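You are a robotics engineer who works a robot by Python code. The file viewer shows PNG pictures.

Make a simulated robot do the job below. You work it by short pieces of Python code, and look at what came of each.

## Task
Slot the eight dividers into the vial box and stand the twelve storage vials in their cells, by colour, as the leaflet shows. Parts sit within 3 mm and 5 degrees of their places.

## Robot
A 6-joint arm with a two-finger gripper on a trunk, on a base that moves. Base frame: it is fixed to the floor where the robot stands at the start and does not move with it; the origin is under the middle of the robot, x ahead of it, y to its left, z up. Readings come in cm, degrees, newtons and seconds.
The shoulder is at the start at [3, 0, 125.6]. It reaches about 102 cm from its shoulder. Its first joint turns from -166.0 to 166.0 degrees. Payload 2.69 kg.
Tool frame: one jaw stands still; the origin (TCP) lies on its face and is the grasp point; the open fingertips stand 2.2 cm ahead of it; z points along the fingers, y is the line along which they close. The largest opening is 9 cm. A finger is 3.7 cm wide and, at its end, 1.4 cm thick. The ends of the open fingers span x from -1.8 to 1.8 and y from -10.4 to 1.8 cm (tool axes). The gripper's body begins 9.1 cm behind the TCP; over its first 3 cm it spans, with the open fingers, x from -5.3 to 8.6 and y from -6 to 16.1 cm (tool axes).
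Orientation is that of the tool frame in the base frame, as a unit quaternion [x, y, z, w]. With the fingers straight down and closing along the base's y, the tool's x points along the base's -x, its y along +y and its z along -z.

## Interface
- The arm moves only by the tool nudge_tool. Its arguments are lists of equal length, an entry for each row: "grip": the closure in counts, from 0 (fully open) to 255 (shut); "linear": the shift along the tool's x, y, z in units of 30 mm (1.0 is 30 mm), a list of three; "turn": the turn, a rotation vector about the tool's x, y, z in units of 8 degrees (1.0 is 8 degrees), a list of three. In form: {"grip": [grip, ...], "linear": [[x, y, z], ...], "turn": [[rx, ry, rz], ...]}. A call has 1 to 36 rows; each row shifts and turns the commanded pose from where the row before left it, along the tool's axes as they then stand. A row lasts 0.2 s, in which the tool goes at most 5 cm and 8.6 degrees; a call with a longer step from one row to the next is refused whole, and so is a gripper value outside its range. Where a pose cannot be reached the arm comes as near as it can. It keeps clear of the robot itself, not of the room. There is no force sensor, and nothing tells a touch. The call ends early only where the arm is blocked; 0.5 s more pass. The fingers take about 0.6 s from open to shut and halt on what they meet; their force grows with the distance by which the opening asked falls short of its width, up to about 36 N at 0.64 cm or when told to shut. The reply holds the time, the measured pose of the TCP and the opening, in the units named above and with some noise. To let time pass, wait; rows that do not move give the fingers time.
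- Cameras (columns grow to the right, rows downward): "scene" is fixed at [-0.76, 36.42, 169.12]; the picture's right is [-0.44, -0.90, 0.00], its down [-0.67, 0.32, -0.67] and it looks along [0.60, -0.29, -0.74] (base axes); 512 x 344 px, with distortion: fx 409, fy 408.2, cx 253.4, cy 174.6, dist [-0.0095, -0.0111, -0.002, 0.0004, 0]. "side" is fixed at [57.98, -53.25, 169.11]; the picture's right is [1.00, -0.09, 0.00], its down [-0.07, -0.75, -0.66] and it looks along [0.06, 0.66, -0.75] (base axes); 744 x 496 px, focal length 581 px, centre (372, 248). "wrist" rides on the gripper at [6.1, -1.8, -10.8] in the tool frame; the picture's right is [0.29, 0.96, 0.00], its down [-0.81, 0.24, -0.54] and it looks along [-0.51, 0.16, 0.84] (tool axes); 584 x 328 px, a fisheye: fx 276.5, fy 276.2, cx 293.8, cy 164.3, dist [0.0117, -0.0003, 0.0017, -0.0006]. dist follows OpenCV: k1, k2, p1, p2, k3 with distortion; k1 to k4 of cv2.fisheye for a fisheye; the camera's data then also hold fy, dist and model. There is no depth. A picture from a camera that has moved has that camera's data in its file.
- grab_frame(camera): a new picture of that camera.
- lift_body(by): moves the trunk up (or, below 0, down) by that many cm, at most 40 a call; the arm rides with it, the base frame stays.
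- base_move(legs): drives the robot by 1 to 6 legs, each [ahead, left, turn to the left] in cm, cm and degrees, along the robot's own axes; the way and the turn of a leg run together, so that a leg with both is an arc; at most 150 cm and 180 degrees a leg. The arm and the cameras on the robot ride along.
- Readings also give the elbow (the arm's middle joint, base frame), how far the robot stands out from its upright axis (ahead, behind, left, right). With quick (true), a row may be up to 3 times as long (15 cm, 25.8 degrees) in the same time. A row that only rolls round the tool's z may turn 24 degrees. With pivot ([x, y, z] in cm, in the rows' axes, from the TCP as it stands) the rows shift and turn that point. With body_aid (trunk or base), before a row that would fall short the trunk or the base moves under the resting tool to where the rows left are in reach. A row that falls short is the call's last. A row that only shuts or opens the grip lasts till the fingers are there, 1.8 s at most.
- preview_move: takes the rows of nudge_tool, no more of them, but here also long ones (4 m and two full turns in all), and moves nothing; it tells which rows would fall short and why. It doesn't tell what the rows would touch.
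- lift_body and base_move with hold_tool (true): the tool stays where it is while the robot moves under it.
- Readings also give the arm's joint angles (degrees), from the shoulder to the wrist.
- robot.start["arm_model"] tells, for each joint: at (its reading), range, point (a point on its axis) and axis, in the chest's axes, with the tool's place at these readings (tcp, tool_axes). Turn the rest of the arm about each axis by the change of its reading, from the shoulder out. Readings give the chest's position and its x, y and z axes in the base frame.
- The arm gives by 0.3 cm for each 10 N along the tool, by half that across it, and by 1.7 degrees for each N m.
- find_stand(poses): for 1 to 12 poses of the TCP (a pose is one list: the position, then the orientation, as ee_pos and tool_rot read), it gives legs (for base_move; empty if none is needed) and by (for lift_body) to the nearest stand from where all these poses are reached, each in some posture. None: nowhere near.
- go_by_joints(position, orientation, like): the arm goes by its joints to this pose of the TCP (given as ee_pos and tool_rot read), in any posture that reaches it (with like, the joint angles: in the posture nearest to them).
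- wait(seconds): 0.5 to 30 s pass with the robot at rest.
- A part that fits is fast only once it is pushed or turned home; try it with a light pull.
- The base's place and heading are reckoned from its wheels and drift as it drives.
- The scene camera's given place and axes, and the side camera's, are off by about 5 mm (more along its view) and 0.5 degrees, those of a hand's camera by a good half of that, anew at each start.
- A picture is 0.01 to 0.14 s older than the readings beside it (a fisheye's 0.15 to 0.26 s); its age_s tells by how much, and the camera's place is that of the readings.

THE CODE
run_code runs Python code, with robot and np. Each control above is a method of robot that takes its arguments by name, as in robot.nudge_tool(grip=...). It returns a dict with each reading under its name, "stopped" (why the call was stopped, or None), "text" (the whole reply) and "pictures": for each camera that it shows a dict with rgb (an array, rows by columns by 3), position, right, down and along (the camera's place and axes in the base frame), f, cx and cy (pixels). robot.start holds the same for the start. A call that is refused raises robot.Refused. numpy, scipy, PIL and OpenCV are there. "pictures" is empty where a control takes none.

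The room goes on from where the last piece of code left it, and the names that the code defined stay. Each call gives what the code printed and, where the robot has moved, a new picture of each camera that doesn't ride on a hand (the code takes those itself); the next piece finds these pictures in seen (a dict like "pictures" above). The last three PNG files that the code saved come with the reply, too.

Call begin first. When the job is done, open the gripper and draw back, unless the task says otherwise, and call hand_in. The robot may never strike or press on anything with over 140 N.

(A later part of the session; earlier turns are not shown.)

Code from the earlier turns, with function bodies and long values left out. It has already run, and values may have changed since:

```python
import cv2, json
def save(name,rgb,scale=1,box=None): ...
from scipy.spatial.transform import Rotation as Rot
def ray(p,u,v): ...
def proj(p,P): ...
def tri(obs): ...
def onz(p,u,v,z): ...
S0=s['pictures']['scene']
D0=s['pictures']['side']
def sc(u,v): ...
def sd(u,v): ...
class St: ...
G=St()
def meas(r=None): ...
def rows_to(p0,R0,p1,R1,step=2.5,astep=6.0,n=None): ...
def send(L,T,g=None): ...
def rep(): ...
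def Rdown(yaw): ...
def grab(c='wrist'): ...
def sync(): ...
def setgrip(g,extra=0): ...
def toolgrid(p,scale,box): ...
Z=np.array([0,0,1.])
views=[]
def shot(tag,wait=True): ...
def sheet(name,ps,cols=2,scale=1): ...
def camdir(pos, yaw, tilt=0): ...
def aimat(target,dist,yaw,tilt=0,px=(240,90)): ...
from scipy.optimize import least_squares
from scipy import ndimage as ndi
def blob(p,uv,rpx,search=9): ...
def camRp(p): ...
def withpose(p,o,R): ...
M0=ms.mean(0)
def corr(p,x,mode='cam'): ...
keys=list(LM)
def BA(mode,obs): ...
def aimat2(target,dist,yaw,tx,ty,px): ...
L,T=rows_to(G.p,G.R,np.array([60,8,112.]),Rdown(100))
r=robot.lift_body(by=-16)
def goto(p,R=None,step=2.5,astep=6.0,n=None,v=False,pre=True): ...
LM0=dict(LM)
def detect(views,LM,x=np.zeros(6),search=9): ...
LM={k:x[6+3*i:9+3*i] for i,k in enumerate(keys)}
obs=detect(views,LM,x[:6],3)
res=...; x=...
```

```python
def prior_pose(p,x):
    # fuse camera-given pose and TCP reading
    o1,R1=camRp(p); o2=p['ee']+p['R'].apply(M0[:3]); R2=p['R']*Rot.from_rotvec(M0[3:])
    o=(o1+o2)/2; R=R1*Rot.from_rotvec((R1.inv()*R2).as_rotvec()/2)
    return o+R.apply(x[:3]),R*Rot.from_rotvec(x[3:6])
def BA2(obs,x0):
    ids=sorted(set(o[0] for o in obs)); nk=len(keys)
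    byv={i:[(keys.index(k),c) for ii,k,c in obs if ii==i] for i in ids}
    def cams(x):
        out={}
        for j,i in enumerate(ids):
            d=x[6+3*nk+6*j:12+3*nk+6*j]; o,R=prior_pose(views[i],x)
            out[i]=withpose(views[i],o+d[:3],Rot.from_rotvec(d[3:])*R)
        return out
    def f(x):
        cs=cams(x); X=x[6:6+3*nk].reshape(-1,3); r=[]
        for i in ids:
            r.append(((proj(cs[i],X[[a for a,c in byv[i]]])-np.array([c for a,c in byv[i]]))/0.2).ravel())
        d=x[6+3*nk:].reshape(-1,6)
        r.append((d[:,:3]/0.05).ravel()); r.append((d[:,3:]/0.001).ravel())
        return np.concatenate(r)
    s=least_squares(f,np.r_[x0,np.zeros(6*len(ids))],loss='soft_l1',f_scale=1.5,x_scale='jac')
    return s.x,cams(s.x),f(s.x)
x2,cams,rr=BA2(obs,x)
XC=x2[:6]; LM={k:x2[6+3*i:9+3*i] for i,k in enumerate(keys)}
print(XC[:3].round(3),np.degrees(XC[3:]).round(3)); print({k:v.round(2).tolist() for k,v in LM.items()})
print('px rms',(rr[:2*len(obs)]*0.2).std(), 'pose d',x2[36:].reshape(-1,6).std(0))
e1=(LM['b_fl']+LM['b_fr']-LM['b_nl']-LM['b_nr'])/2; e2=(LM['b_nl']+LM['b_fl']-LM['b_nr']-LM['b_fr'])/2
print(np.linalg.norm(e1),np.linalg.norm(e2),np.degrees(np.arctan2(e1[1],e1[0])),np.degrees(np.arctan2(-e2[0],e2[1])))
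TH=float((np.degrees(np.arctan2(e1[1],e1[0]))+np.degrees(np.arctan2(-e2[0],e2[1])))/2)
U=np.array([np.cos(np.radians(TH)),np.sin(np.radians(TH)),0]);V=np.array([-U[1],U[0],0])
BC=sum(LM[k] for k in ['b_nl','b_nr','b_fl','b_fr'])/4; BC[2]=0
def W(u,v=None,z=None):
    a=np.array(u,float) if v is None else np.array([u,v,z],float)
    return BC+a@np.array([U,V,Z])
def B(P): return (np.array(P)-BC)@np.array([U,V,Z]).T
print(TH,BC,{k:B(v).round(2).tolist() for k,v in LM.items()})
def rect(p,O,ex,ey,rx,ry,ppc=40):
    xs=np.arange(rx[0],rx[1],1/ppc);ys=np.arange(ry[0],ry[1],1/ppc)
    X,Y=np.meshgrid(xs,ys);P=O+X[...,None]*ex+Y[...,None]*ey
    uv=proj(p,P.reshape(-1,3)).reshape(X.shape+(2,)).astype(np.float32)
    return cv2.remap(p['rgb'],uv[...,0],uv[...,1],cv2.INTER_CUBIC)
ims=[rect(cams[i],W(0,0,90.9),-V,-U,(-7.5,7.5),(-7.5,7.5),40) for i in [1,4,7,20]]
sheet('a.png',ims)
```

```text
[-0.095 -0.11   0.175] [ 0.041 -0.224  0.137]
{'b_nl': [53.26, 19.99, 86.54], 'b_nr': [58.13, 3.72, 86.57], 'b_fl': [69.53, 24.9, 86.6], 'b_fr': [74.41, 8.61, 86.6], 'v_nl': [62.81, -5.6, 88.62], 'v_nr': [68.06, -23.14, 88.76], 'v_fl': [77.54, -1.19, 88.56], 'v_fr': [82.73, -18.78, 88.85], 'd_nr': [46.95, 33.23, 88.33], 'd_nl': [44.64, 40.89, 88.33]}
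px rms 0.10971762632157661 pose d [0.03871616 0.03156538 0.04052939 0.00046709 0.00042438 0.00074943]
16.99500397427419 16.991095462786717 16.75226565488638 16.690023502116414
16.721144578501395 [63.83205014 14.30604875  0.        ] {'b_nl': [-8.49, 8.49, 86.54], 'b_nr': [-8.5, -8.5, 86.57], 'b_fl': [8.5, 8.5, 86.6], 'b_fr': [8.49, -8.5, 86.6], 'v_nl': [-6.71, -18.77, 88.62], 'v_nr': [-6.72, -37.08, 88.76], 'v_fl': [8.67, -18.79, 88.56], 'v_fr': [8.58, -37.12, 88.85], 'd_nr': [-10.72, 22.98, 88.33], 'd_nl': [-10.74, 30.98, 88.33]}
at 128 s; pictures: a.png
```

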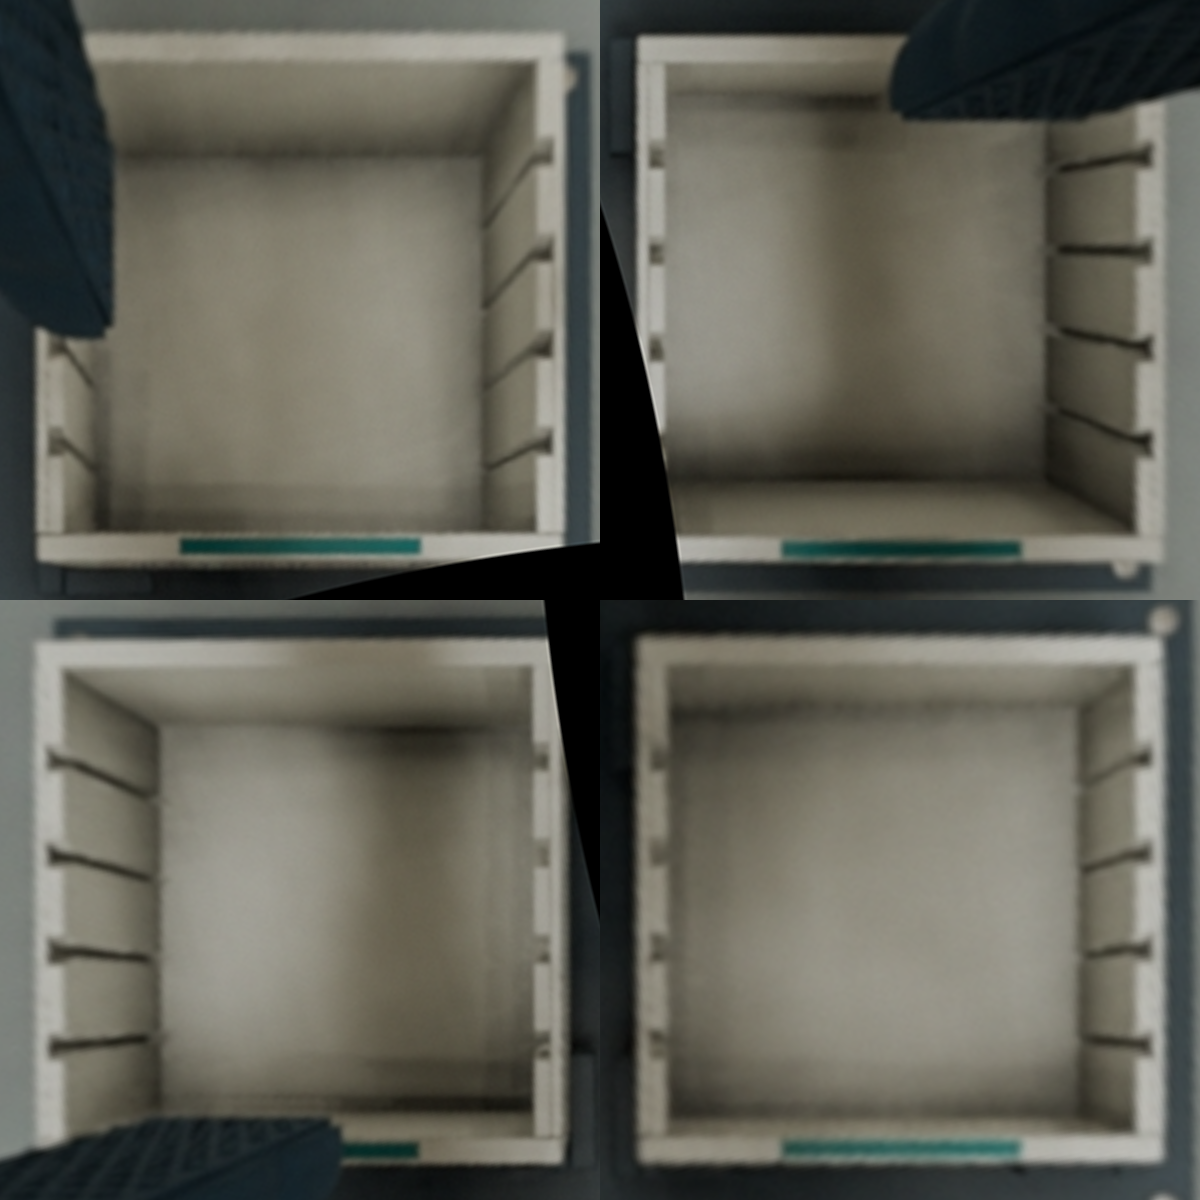

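```python
FIX={}
for name,P0 in [('scene',S0),('side',D0)]:
    ob=[]
    for k,X in LM.items():
        uv=proj(P0,X)[0]; c=blob(P0,uv,0.38*P0['f']/np.linalg.norm(X-P0['position']),7)
        if c is not None: ob.append((k,c))
    o,R=camRp(P0)
    def f(d):
        q=withpose(P0,o+d[:3],Rot.from_rotvec(d[3:])*R)
        return np.r_[((proj(q,[LM[k] for k,c in ob])-np.array([c for k,c in ob]))/0.25).ravel(),d[:3]/0.8,d[3:]/0.009]
    sol=least_squares(f,np.zeros(6),loss='soft_l1')
    FIX[name]=(o+sol.x[:3],Rot.from_rotvec(sol.x[3:])*R)
    print(name,[k for k,c in ob],sol.x.round(3),(f(sol.x)[:-6]*0.25).round(2))
def fixed(name,p=None):
    p=p or robot.grab_frame(camera=name)['pictures'][name]
    return withpose(p,*FIX[name])
S1=fixed('scene',S0);D1=fixed('side',D0)
ims=[rect(cams[i],W(0,27,90.6),U,-V,(-13,18),(-8,8),22) for i in [9,13,10,11,12,22]]
sheet('a.png',ims)
ims=[rect(p,W(-9.2,27,88.),-V,-Z,(-8,8),(-4,4),40) for p in [cams[21],cams[22],cams[15],S1]]
sheet('b.png',ims)
```

```text
scene ['b_nl', 'b_nr', 'v_nl', 'd_nr', 'd_nl'] [-0.073  0.353  0.289  0.002 -0.001  0.003] [ 0.05 -0.19  0.07  0.22 -0.08 -0.08 -0.01  0.06 -0.03  0.  ]
side ['b_nl', 'b_nr', 'b_fr', 'v_nl', 'v_nr', 'v_fr', 'd_nr', 'd_nl'] [ 0.039 -0.144  0.166  0.005 -0.    -0.002] [ 0.06 -0.1  -0.    0.06  0.32  0.13  0.02  0.11 -0.17 -0.09  0.03 -0.08
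  0.05  0.23 -0.29 -0.24]
at 128 s; pictures: a.png, b.png
```

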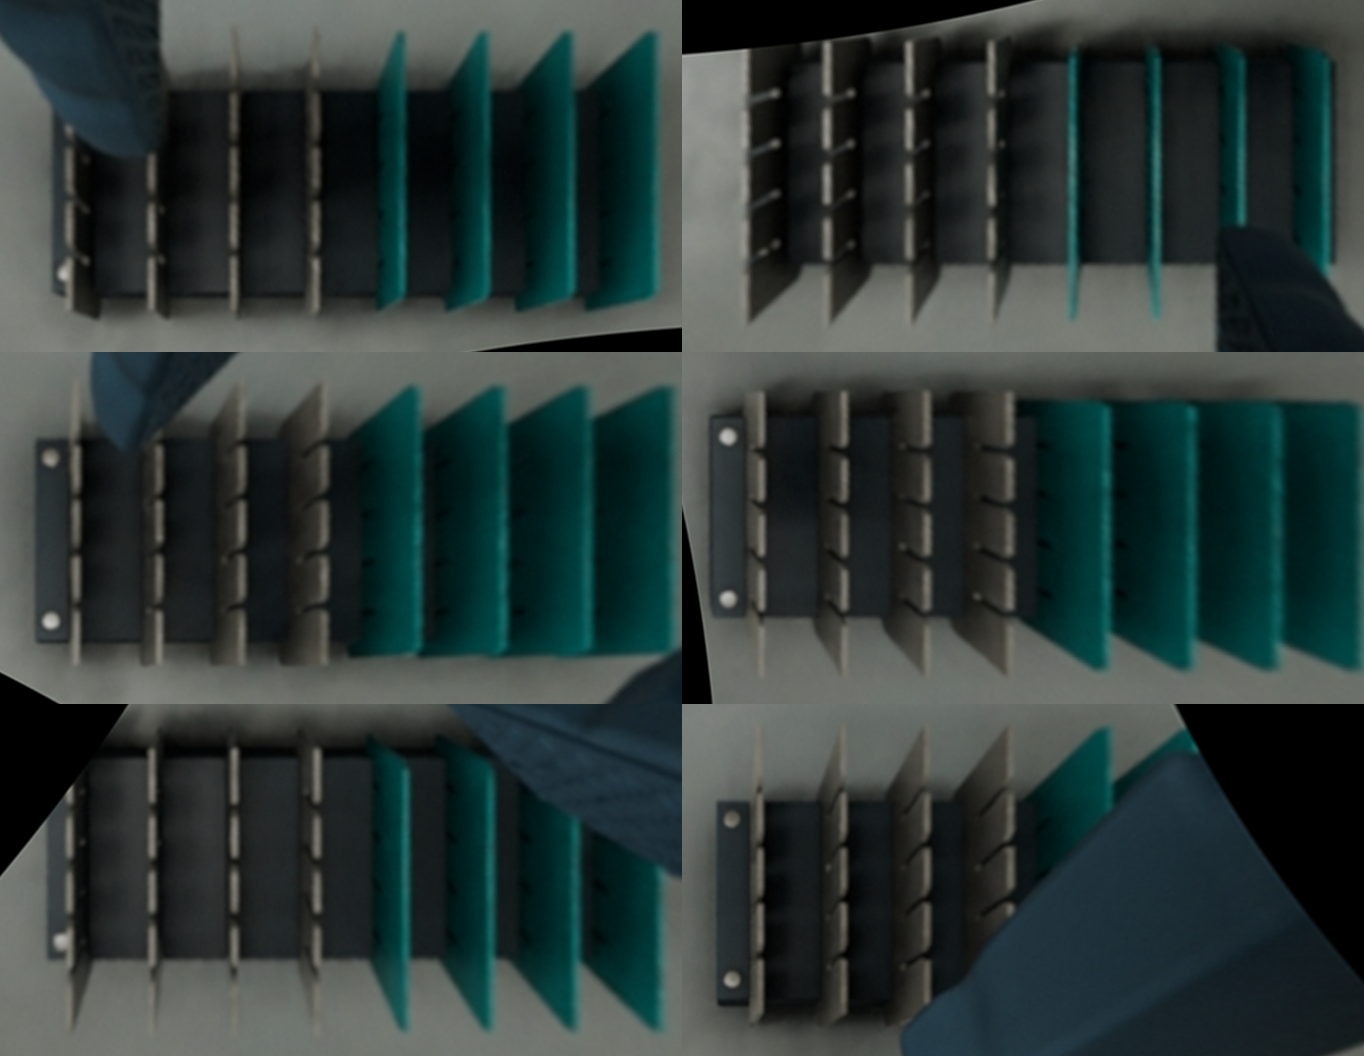

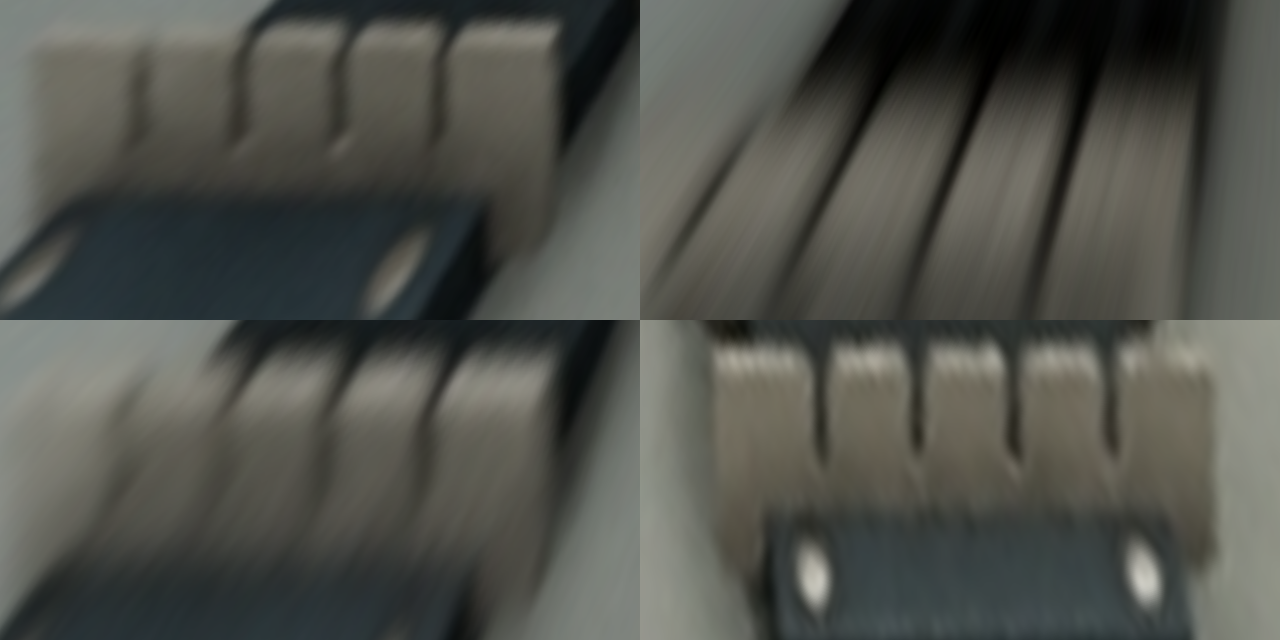

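```python
def lin(p):
    if 'lin' not in p:
        p['lin']=((p['rgb'].astype(np.float32)/255)**2.2).mean(2)
    return p['lin']
# mask of the fingers for a given opening (from the profile pictures)
def fmask(w):
    m=np.zeros((328,584),np.uint8)
    cv2.fillPoly(m,[np.int32([[310,106],[326,110],[345,135],[357,172],[378,180],[426,328],[285,328],[285,160]])],1)
    if w>8: cv2.fillPoly(m,[np.int32([[88,64],[110,70],[118,100],[115,188],[102,232],[135,262],[150,328],[0,328],[0,240],[30,140],[52,88]])],1)
    else: cv2.fillPoly(m,[np.int32([[170,85],[215,76],[260,88],[300,104],[300,328],[0,328],[0,260],[25,220],[110,140]])],1)
    return m
def edge_obs(p,segs,search=3.0,sp=4.0,thr=0.0,img=None,mask=None):
    # segs: (P0,P1,side) ; side = 3D direction toward the brighter side (or None)
    g=lin(p) if img is None else img
    mk=(fmask(p['w']) if 'w' in p else np.zeros(g.shape,np.uint8)) if mask is None else mask
    out=[];ts=np.arange(-search-1.5,search+1.51,0.25)
    for si,(P0,P1,side) in enumerate(segs):
        P0=np.array(P0,float);P1=np.array(P1,float)
        a=proj(p,[P0,(P0+P1)/2,P1]); n=max(2,int((np.linalg.norm(a[1]-a[0])+np.linalg.norm(a[2]-a[1]))/sp)); n=min(n,60)
        t=(np.arange(n)+.5)/n; P=P0+t[:,None]*(P1-P0)
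        uv=proj(p,P); tg=proj(p,P+(P1-P0)*1e-3)-uv; tg/=np.linalg.norm(tg,axis=1)[:,None]; nr=np.stack([-tg[:,1],tg[:,0]],1)
        if side is not None:
            nr*=np.sign(((proj(p,P+np.array(side)*0.01)-uv)*nr).sum(1))[:,None]
        for j in range(n):
            u,v=uv[j]
            if not(3<u<g.shape[1]-4 and 3<v<g.shape[0]-4) or mk[int(v),int(u)]: continue
            pr=0
            for o in (-1,0,1):
                q=uv[j]+ts[:,None]*nr[j]+o*tg[j]
                pr=pr+ndi.map_coordinates(g,[q[:,1],q[:,0]],order=1,mode='nearest')/3
            d=ndi.gaussian_filter1d(pr,2.5,order=1,mode='nearest')*4
            if side is None: d=np.abs(d)
            k=6+np.argmax(d[6:-6])
            if k<=6 or k>=len(d)-7 or d[k]<max(thr,0.07*pr[k]): continue
            off=ts[k]+0.25*0.5*(d[k-1]-d[k+1])/(d[k-1]-2*d[k]+d[k+1]-1e-12)
            out.append((si,t[j],uv[j]+off*nr[j],nr[j],d[k]/max(pr[k],1e-3)))
    return out
def edge_res(p,segs,eo):
    if not eo: return np.zeros(0)
    P=np.array([np.array(segs[si][0])+t*(np.array(segs[si][1])-np.array(segs[si][0])) for si,t,_,_,_ in eo])
    return ((proj(p,P)-np.array([e[2] for e in eo]))*np.array([e[3] for e in eo])).sum(1)
def sq(h,z,c=(0,0),a=0,sgn=-1,m=0.3):
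    R=Rot.from_euler('z',a,degrees=True);out=[]
    for k in range(4):
        Rk=R*Rot.from_euler('z',90*k,degrees=True); o=np.array([c[0],c[1],z])
        out.append((W(o+Rk.apply([h,-h+m,0])),W(o+Rk.apply([h,h-m,0])),W(Rk.apply([sgn,0,0]))-BC))
    return out
def boxsegs(b):
    cu,cv_,a,z,ho,hi,zp,hp=b
    return sq(ho,z,(cu,cv_),a,-1)+sq(hi,z,(cu,cv_),a,1)+sq(hp,zp,(0,0),0,1)
b=np.array([0,0,0,90.9,6.6,5.9,86.5,9.2])
ids=[0,1,2,3,4,5,6,7,8,14,15,20,21,22,23,24,25,26,27]
for it in range(3):
    sg=boxsegs(b); eos={i:edge_obs(cams[i],sg,3 if it==0 else 1.5) for i in ids}
    f=lambda b:np.concatenate([edge_res(cams[i],boxsegs(b),eos[i]) for i in ids])
    sol=least_squares(f,b,loss='cauchy',f_scale=0.3); b=sol.x; print(b.round(3),np.median(np.abs(sol.fun)).round(3),len(sol.fun))
BOX=b.copy()
```

```text
[9.0000e-03 8.0000e-03 4.1000e-02 9.1019e+01 6.5400e+00 5.8810e+00
 8.6387e+01 9.5050e+00] 0.185 4996
[1.0000e-02 8.0000e-03 4.0000e-02 9.1019e+01 6.5400e+00 5.8800e+00
 8.6328e+01 9.5310e+00] 0.181 5398
[1.0000e-02 8.0000e-03 4.0000e-02 9.1019e+01 6.5400e+00 5.8800e+00
 8.6327e+01 9.5310e+00] 0.182 5398
at 128 s; pictures: none, as the robot has not moved
```

```python
np.set_printoptions(suppress=True,linewidth=160)
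RM=Rot.from_rotvec(M0[3:]); MR=RM*Rot.from_rotvec(XC[3:]); MP=M0[:3]+RM.apply(XC[:3])   # true mount
def tool_of(q):
    o,R=camRp(q); Rt=R*MR.inv(); return o-Rt.apply(MP),Rt
SEG=boxsegs(BOX)
def locate(p,segs=None,v=False):
    segs=SEG if segs is None else segs
    o,R=prior_pose(p,XC)
    mk=lambda d:withpose(p,o+d[:3],Rot.from_rotvec(d[3:])*R)
    d=np.zeros(6); lin(p); m=fmask(p['w'])
    pts=[]
    for k,X in LM.items():
        uv=proj(mk(d),X)[0]
        if 0<uv[0]<583 and 0<uv[1]<327 and not m[int(uv[1]),int(uv[0])]:
            c=blob(p,uv,0.38*276/np.linalg.norm(X-o),4)
            if c is not None: pts.append((X,c))
    for srch in (3,1.5):
        eo=edge_obs(mk(d),segs,srch)
        def f(d):
            q=mk(d); r=[edge_res(q,segs,eo)/0.6]
            if pts: r.append(((proj(q,[a for a,c in pts])-np.array([c for a,c in pts]))/0.25).ravel())
            return np.concatenate(r)
        def ff(d):
            r=f(d); r=np.sign(r)*np.sqrt(np.log1p((r/0.8)**2))*0.8
            return np.r_[r,d[:3]/0.05,d[3:]/0.001]
        sol=least_squares(ff,d,x_scale=[.05]*3+[.001]*3); d=sol.x
    q=mk(d); q['tp'],q['tR']=tool_of(q); q['d']=d
    if v: print('loc: edges',len(eo),'pts',len(pts),'med',np.median(np.abs(f(d)))*0.6 if len(eo)+len(pts) else None,'d',d[:3].round(3),np.degrees(d[3:]).round(2))
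    return q
def look(v=False,segs=None):
    G.last=robot.wait(seconds=0.5); q=locate(grab('wrist'),segs,v); G.q=q; return q
def RB(yaw): return Rdown(TH+yaw)
def terr(q,p,R): return (q['tp']-p)@np.array([U,V,Z]).T, np.degrees((q['tR']*R.inv()).as_rotvec())@np.array([U,V,Z]).T
def servo(p,R,tol=0.04,atol=0.15,it=4,v=True,segs=None):
    # G.p/G.R are kept as the believed true pose
    p=np.array(p,float)
    for i in range(it+1):
        q=look(segs=segs); e,a=terr(q,p,R)
        if v: print('  servo',i,e.round(2),a.round(2))
        G.p,G.R=q['tp'],q['tR']
        if (np.abs(e).max()<tol and np.abs(a).max()<atol) or i==it: break
        goto(p,R)
    return q
goto(W(-2,0,104),RB(0)); goto(W(-2,0,104),RB(-90))
goto(W(2,-2,95),RB(-90)); q1=servo(W(2,-2,95),RB(-90)); locate(q1,v=True)
goto(W(0,2.5,94.2)); q2=servo(W(0,2.5,94.2),RB(-90))
save('a.png',q1['rgb'],3,(130,0,460,200));save('b.png',q2['rgb'],3,(130,0,460,200))
save('c.png',np.vstack([rect(q2,W(0,0,91.02),U,-V,(-7,7),(-7.2,-4.5),90),rect(q1,W(0,0,91.02),U,-V,(-7,7),(4.5,7.2),90)]))
```

```text
servo 0 [0.12 0.03 0.1 ] [ 0.18  0.09 -0.14]
  servo 1 [-0.03  0.02 -0.09] [-0.17 -0.2  -0.15]
  servo 2 [-0.07  0.08 -0.08] [-0.09  0.05  0.16]
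  servo 3 [ 0.06 -0.03 -0.01] [-0.06  0.06  0.18]
  servo 4 [ 0.03  0.   -0.04] [-0.09  0.07  0.13]
loc: edges 279 pts 1 med 0.18435391615363061 d [0.025 0.018 0.075] [0.01 0.02 0.07]
  servo 0 [ 0.02  0.27 -0.16] [-0.08  0.03  0.1 ]
  servo 1 [ 0.05 -0.03  0.07] [ 0.23 -0.2  -0.37]
  servo 2 [-0.03 -0.04  0.03] [-0.21  0.17  0.12]
  servo 3 [ 0.02 -0.08  0.  ] [ 0.18 -0.1   0.14]
  servo 4 [ 0.   -0.03  0.07] [ 0.18 -0.08  0.09]
at 147 s; pictures: scene, side, a.png, b.png, c.png
```

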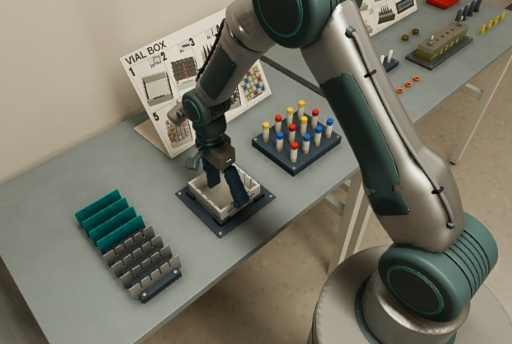

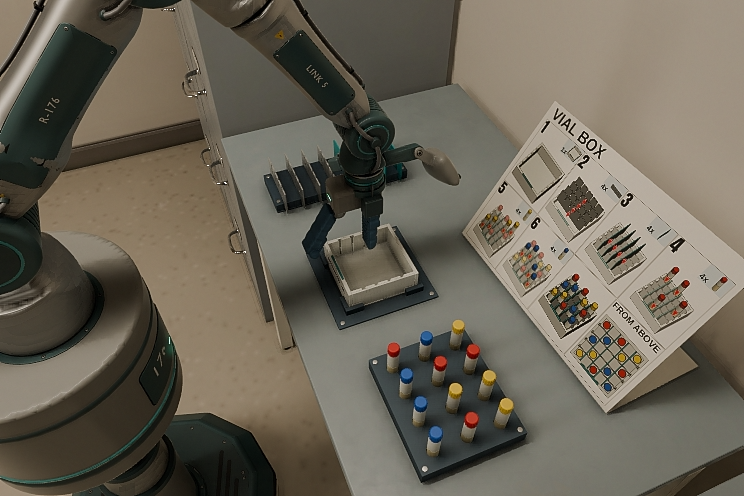

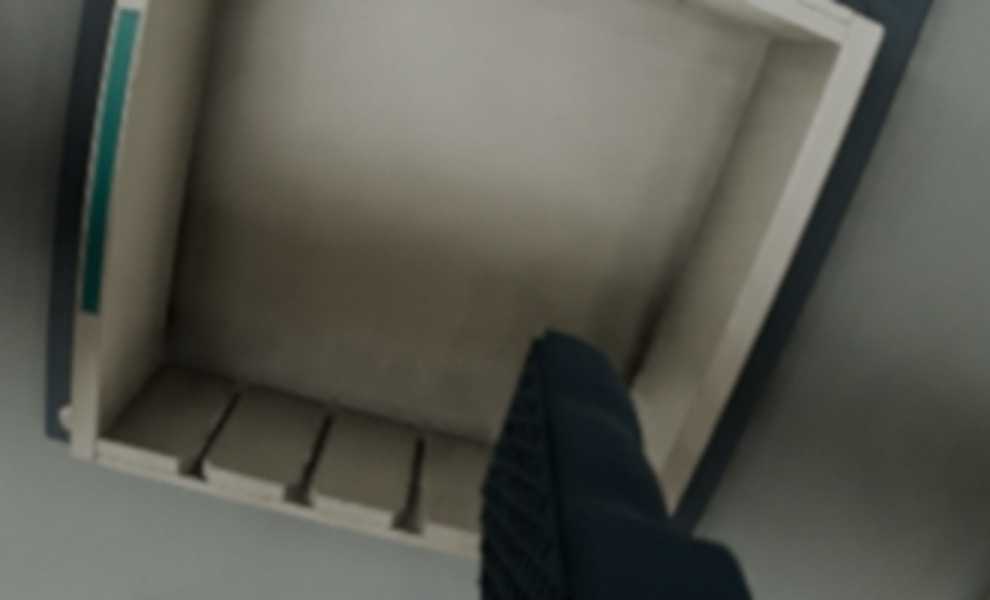

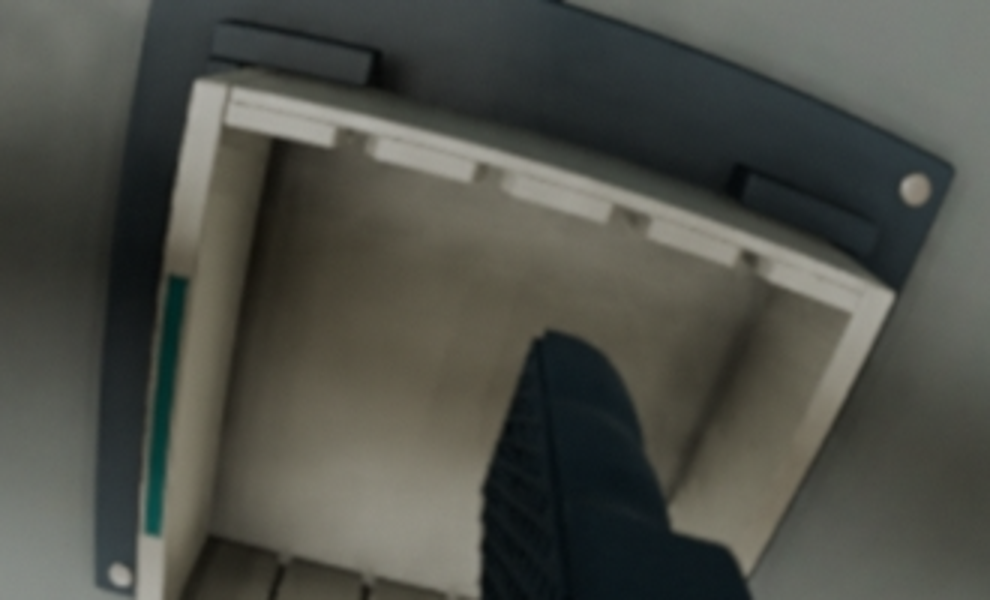

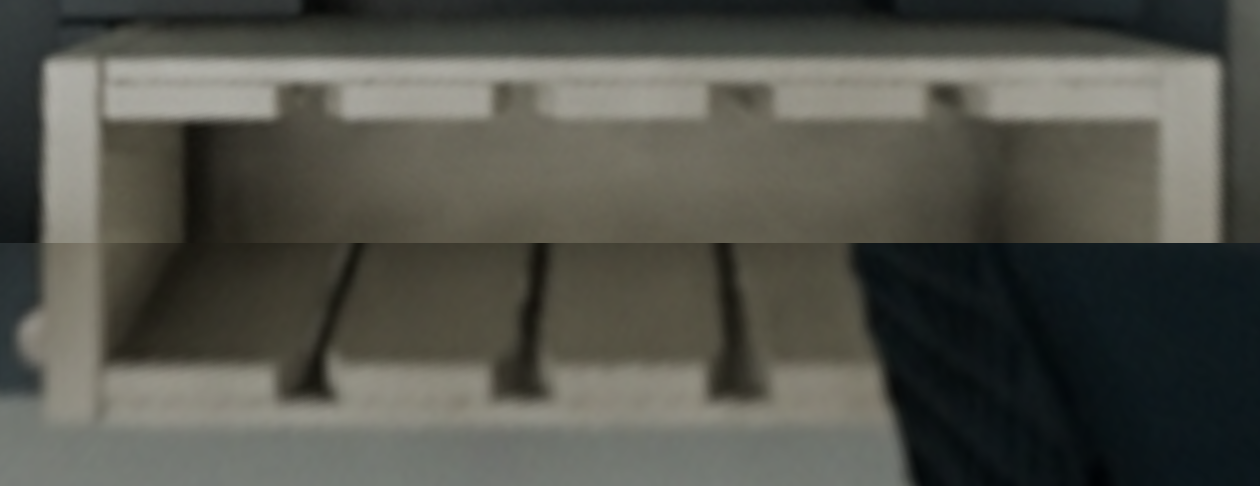

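```python
goto(W(0,0,96)); 
R0=RB(-90); p0=W(0,0,96)
def show(tag):
    q=look(); e,a=terr(q,p0,R0); pm,Rm=meas()
    print(tag,'vis',e.round(3),a.round(2),'ee',((pm-p0)@np.array([U,V,Z]).T).round(2),G.last['joint angles'])
show('start'); show('again')
for i in range(3):
    send([[0,0,0]],[[0,0,0]]); show('zero')
for d in [(0,.05,0),(0,.05,0),(0,.05,0),(0,-.05,0),(0,-.05,0),(0,-.05,0),(0,0,-.5),(0,0,-.5),(0,0,-.5),(0,0,1.5)]:
    goto(G.p+W(*d)-BC); show(str(d))
```

```text
start vis [0.022 0.021 0.033] [ 0.13  0.01 -0.33] ee [ 0.01 -0.05  0.01] [-16.1, 35.1, 0.0, 110.1, 0.2, 34.5, 89.6]
again vis [0.014 0.028 0.022] [ 0.12  0.01 -0.33] ee [ 0.01 -0.05  0.01] [-16.1, 35.1, 0.0, 110.2, 0.1, 34.5, 89.6]
zero vis [0.018 0.029 0.024] [ 0.12  0.01 -0.33] ee [ 0.01 -0.05  0.01] [-16.1, 35.1, 0.0, 110.1, 0.1, 34.5, 89.6]
zero vis [0.016 0.028 0.025] [ 0.12  0.01 -0.33] ee [ 0.01 -0.05  0.01] [-16.1, 35.1, 0.0, 110.1, 0.2, 34.5, 89.6]
zero vis [0.014 0.027 0.024] [ 0.13  0.01 -0.33] ee [ 0.01 -0.05  0.01] [-16.1, 35.1, 0.0, 110.2, 0.1, 34.5, 89.6]
(0, 0.05, 0) vis [0.018 0.029 0.024] [ 0.12  0.02 -0.33] ee [ 0.01 -0.05  0.01] [-16.1, 35.1, 0.0, 110.1, 0.2, 34.5, 89.6]
(0, 0.05, 0) vis [0.017 0.027 0.024] [ 0.12  0.01 -0.33] ee [ 0.01 -0.05  0.01] [-16.1, 35.1, 0.0, 110.1, 0.2, 34.5, 89.6]
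(0, 0.05, 0) vis [0.016 0.029 0.024] [ 0.12  0.01 -0.33] ee [ 0.01 -0.05  0.01] [-16.1, 35.1, 0.0, 110.1, 0.2, 34.5, 89.6]
(0, -0.05, 0) vis [ 0.071 -0.006  0.094] [ 0.12  0.02 -0.33] ee [ 0.18 -0.05  0.  ] [-16.1, 35.1, 0.0, 110.0, 0.2, 34.6, 89.6]
(0, -0.05, 0) vis [ 0.07  -0.005  0.093] [ 0.12  0.03 -0.33] ee [ 0.18 -0.05  0.  ] [-16.1, 35.1, 0.0, 110.0, 0.2, 34.6, 89.6]
(0, -0.05, 0) vis [ 0.068 -0.005  0.092] [ 0.12  0.02 -0.33] ee [ 0.18 -0.05  0.  ] [-16.1, 35.1, 0.0, 110.0, 0.2, 34.6, 89.6]
(0, 0, -0.5) vis [-0.029 -0.045 -0.345] [ 0.14  0.02 -0.35] ee [ 0.02 -0.03 -0.33] [-16.1, 35.5, 0.0, 110.3, 0.2, 34.0, 89.5]
(0, 0, -0.5) vis [-0.036 -0.022 -0.926] [ 0.18  0.04 -0.35] ee [ 0.   -0.12 -0.94] [-16.1, 36.1, 0.0, 110.3, 0.2, 33.3, 89.5]
(0, 0, -0.5) vis [ 0.027 -0.028 -1.405] [ 0.2   0.11 -0.33] ee [ 0.12 -0.01 -1.38] [-16.1, 36.7, 0.0, 110.2, 0.2, 32.8, 89.5]
(0, 0, 1.5) vis [ 0.094 -0.073  0.059] [ 0.13  0.02 -0.34] ee [ 0.11 -0.1   0.06] [-16.0, 35.2, 0.0, 110.0, 0.1, 34.6, 89.5]
at 160 s; pictures: scene, side
```

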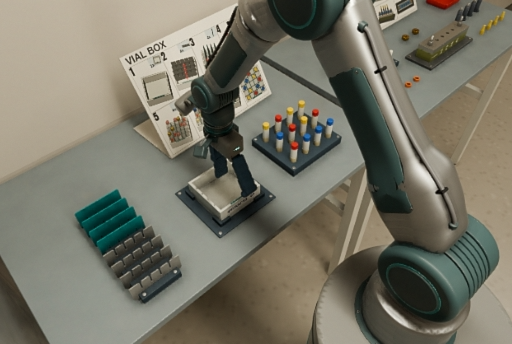

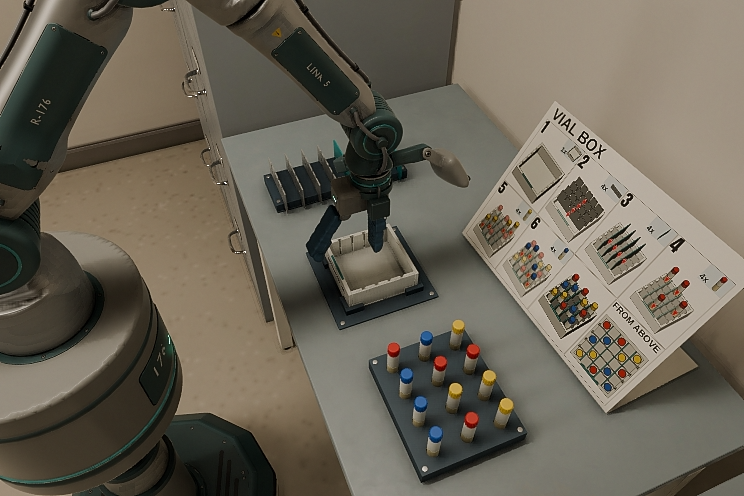

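```python
OFF=np.array([0,0.7,0.7])
def dW(*d): return W(*d)-BC
def path(pts,R=None,step=1.5):
    R=G.R if R is None else R
    L=[];T=[];p,R0=G.p,G.R
    for q in pts:
        l,t=rows_to(p,R0,np.array(q,float),R,step); L+=l+[[0,0,0]]; T+=t+[[0,0,0]]; p,R0=np.array(q,float),R
    r=send(L[:-1],T[:-1]); G.p,G.R=p,R
    pm,Rm=meas()
    if r['stopped'] or np.linalg.norm(pm-p)>1.2 or (Rm.inv()*R).magnitude()>0.04 or 'out of reach' in r['text']:
        rep(); G.p,G.R=pm,Rm; raise RuntimeError(r['text'])
goto(W(0,0,101))
rv=[]
for (u,v,z,yw) in [(-8,27,99,-90),(-6,30,96.5,-90),(-1,27,96.5,-90),(4,30,97.5,-90),(10,27,97.5,-90),(15,30,97.5,-90),(12,32,104,-90),(2,31,106,-90)]:
    goto(W(u,v,z),RB(yw)); rv.append(look(v=True))
sheet('a.png',rv[:4]);sheet('b.png',rv[4:])
```

```text
loc: edges 75 pts 3 med 0.35229312761675835 d [0.023 0.017 0.038] [-0.01 -0.01  0.01]
loc: edges 60 pts 3 med 0.3314565953058567 d [ 0.021  0.01  -0.024] [ 0.01 -0.    0.01]
loc: edges 107 pts 1 med 0.36428681933649204 d [-0.016 -0.04  -0.01 ] [-0.04  0.01 -0.02]
loc: edges 162 pts 2 med 0.3632065558471175 d [ 0.056 -0.063  0.042] [-0.08 -0.03  0.02]
loc: edges 143 pts 1 med 0.3768659326846437 d [ 0.018 -0.094 -0.013] [-0.03  0.02  0.02]
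loc: edges 83 pts 1 med 0.3252121197866749 d [ 0.043 -0.099  0.052] [-0.07  0.01  0.04]
loc: edges 143 pts 3 med 0.29248736733630276 d [-0.025 -0.074 -0.01 ] [-0.02  0.02 -0.02]
loc: edges 155 pts 2 med 0.2773891632326045 d [ 0.055 -0.025  0.003] [-0.01 -0.02  0.04]
at 175 s; pictures: scene, side, a.png, b.png
```

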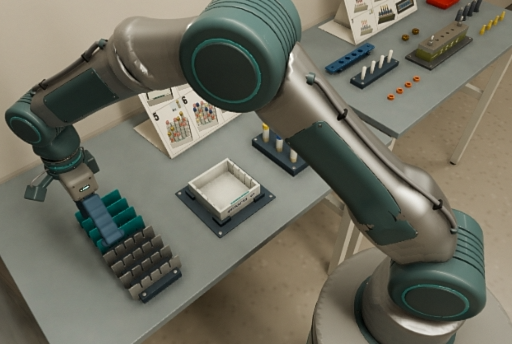

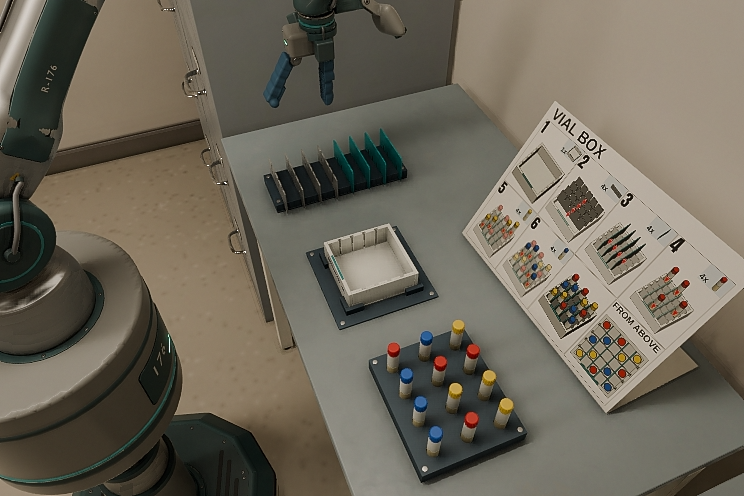

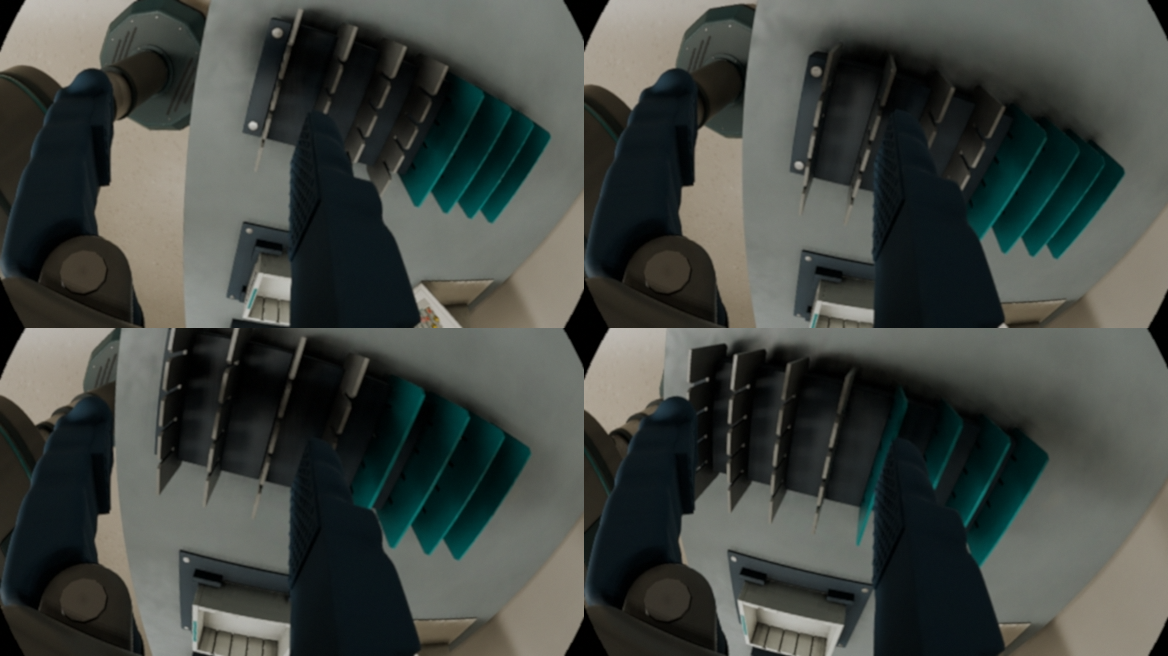

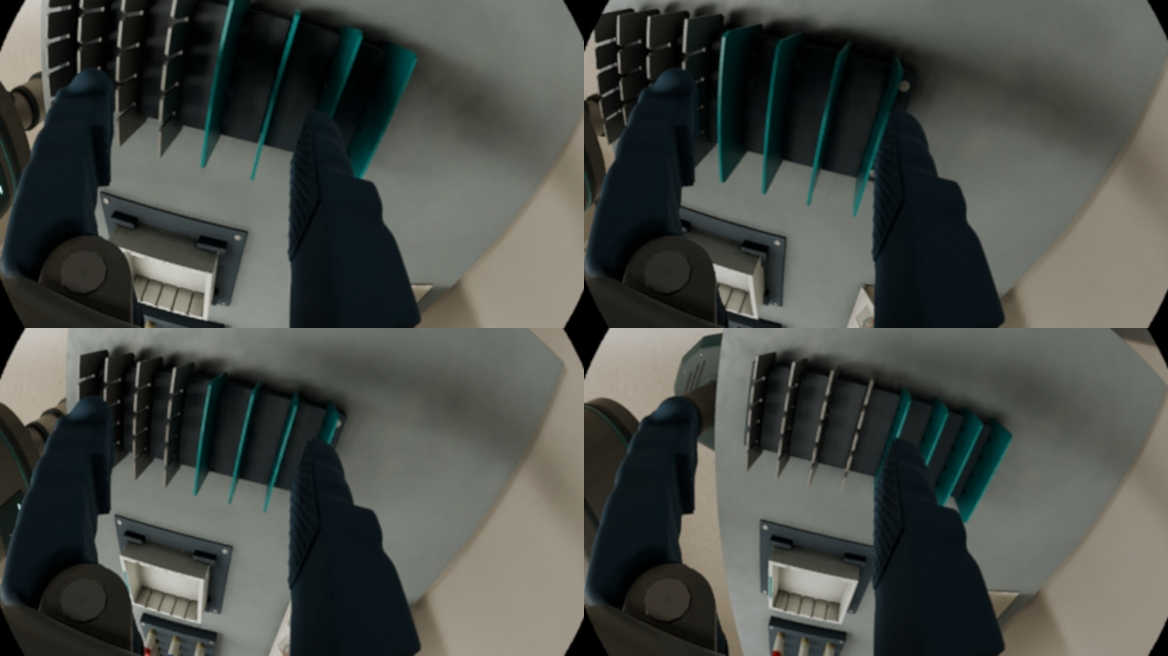

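```python
def gam(a,g=0.7): return (255*(a/255.)**g).astype(np.uint8)
def grid(a,rx,ry,ppc,step=1,lab=True):
    a=np.ascontiguousarray(a)
    for x in np.arange(np.ceil(rx[0]),rx[1],step):
        X=int(round((x-rx[0])*ppc))
        for y in np.arange(np.ceil(ry[0]),ry[1],step):
            cv2.circle(a,(X,int(round((y-ry[0])*ppc))),1,(255,60,60),-1)
        if lab: cv2.putText(a,'%g'%x,(X-8,10),0,0.33,(255,255,0),1)
    if lab:
        for y in np.arange(np.ceil(ry[0]),ry[1],step): cv2.putText(a,'%g'%abs(y),(1,int(round((y-ry[0])*ppc))+3),0,0.33,(255,255,0),1)
    return a
def top(p,z,ru,rvv,ppc=40,g=0.7,gr=True):
    a=gam(rect(p,W(0,0,z),U,-V,ru,(-rvv[1],-rvv[0]),ppc),g)
    return grid(a,ru,(-rvv[1],-rvv[0]),ppc) if gr else a
def face(p,u,rvv,rz,ppc=40,g=0.7):
    return grid(gam(rect(p,W(u,0,0),V,-Z,rvv,(-rz[1],-rz[0]),ppc),g),rvv,(-rz[1],-rz[0]),ppc)
sheet('a.png',[top(rv[i],90.9,(-12,3),(20,34.5),42) for i in [0,1,2,3]])
sheet('b.png',[top(rv[i],91.9,(3,18),(20,34.5),42) for i in [2,3,4,5]])
sheet('c.png',[face(rv[3],-9.6,(20,34.5),(85.5,93),42),face(S1,-9.6,(20,34.5),(85.5,93),42),face(rv[0],5.0,(20,34.5),(85.5,93),42),face(rv[5],5.0,(20,34.5),(85.5,93),42),face(rv[0],1.3,(20,34.5),(85.5,93),42),face(rv[5],1.3,(20,34.5),(85.5,93),42)])
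```

```text
at 175 s; pictures: a.png, b.png, c.png
```

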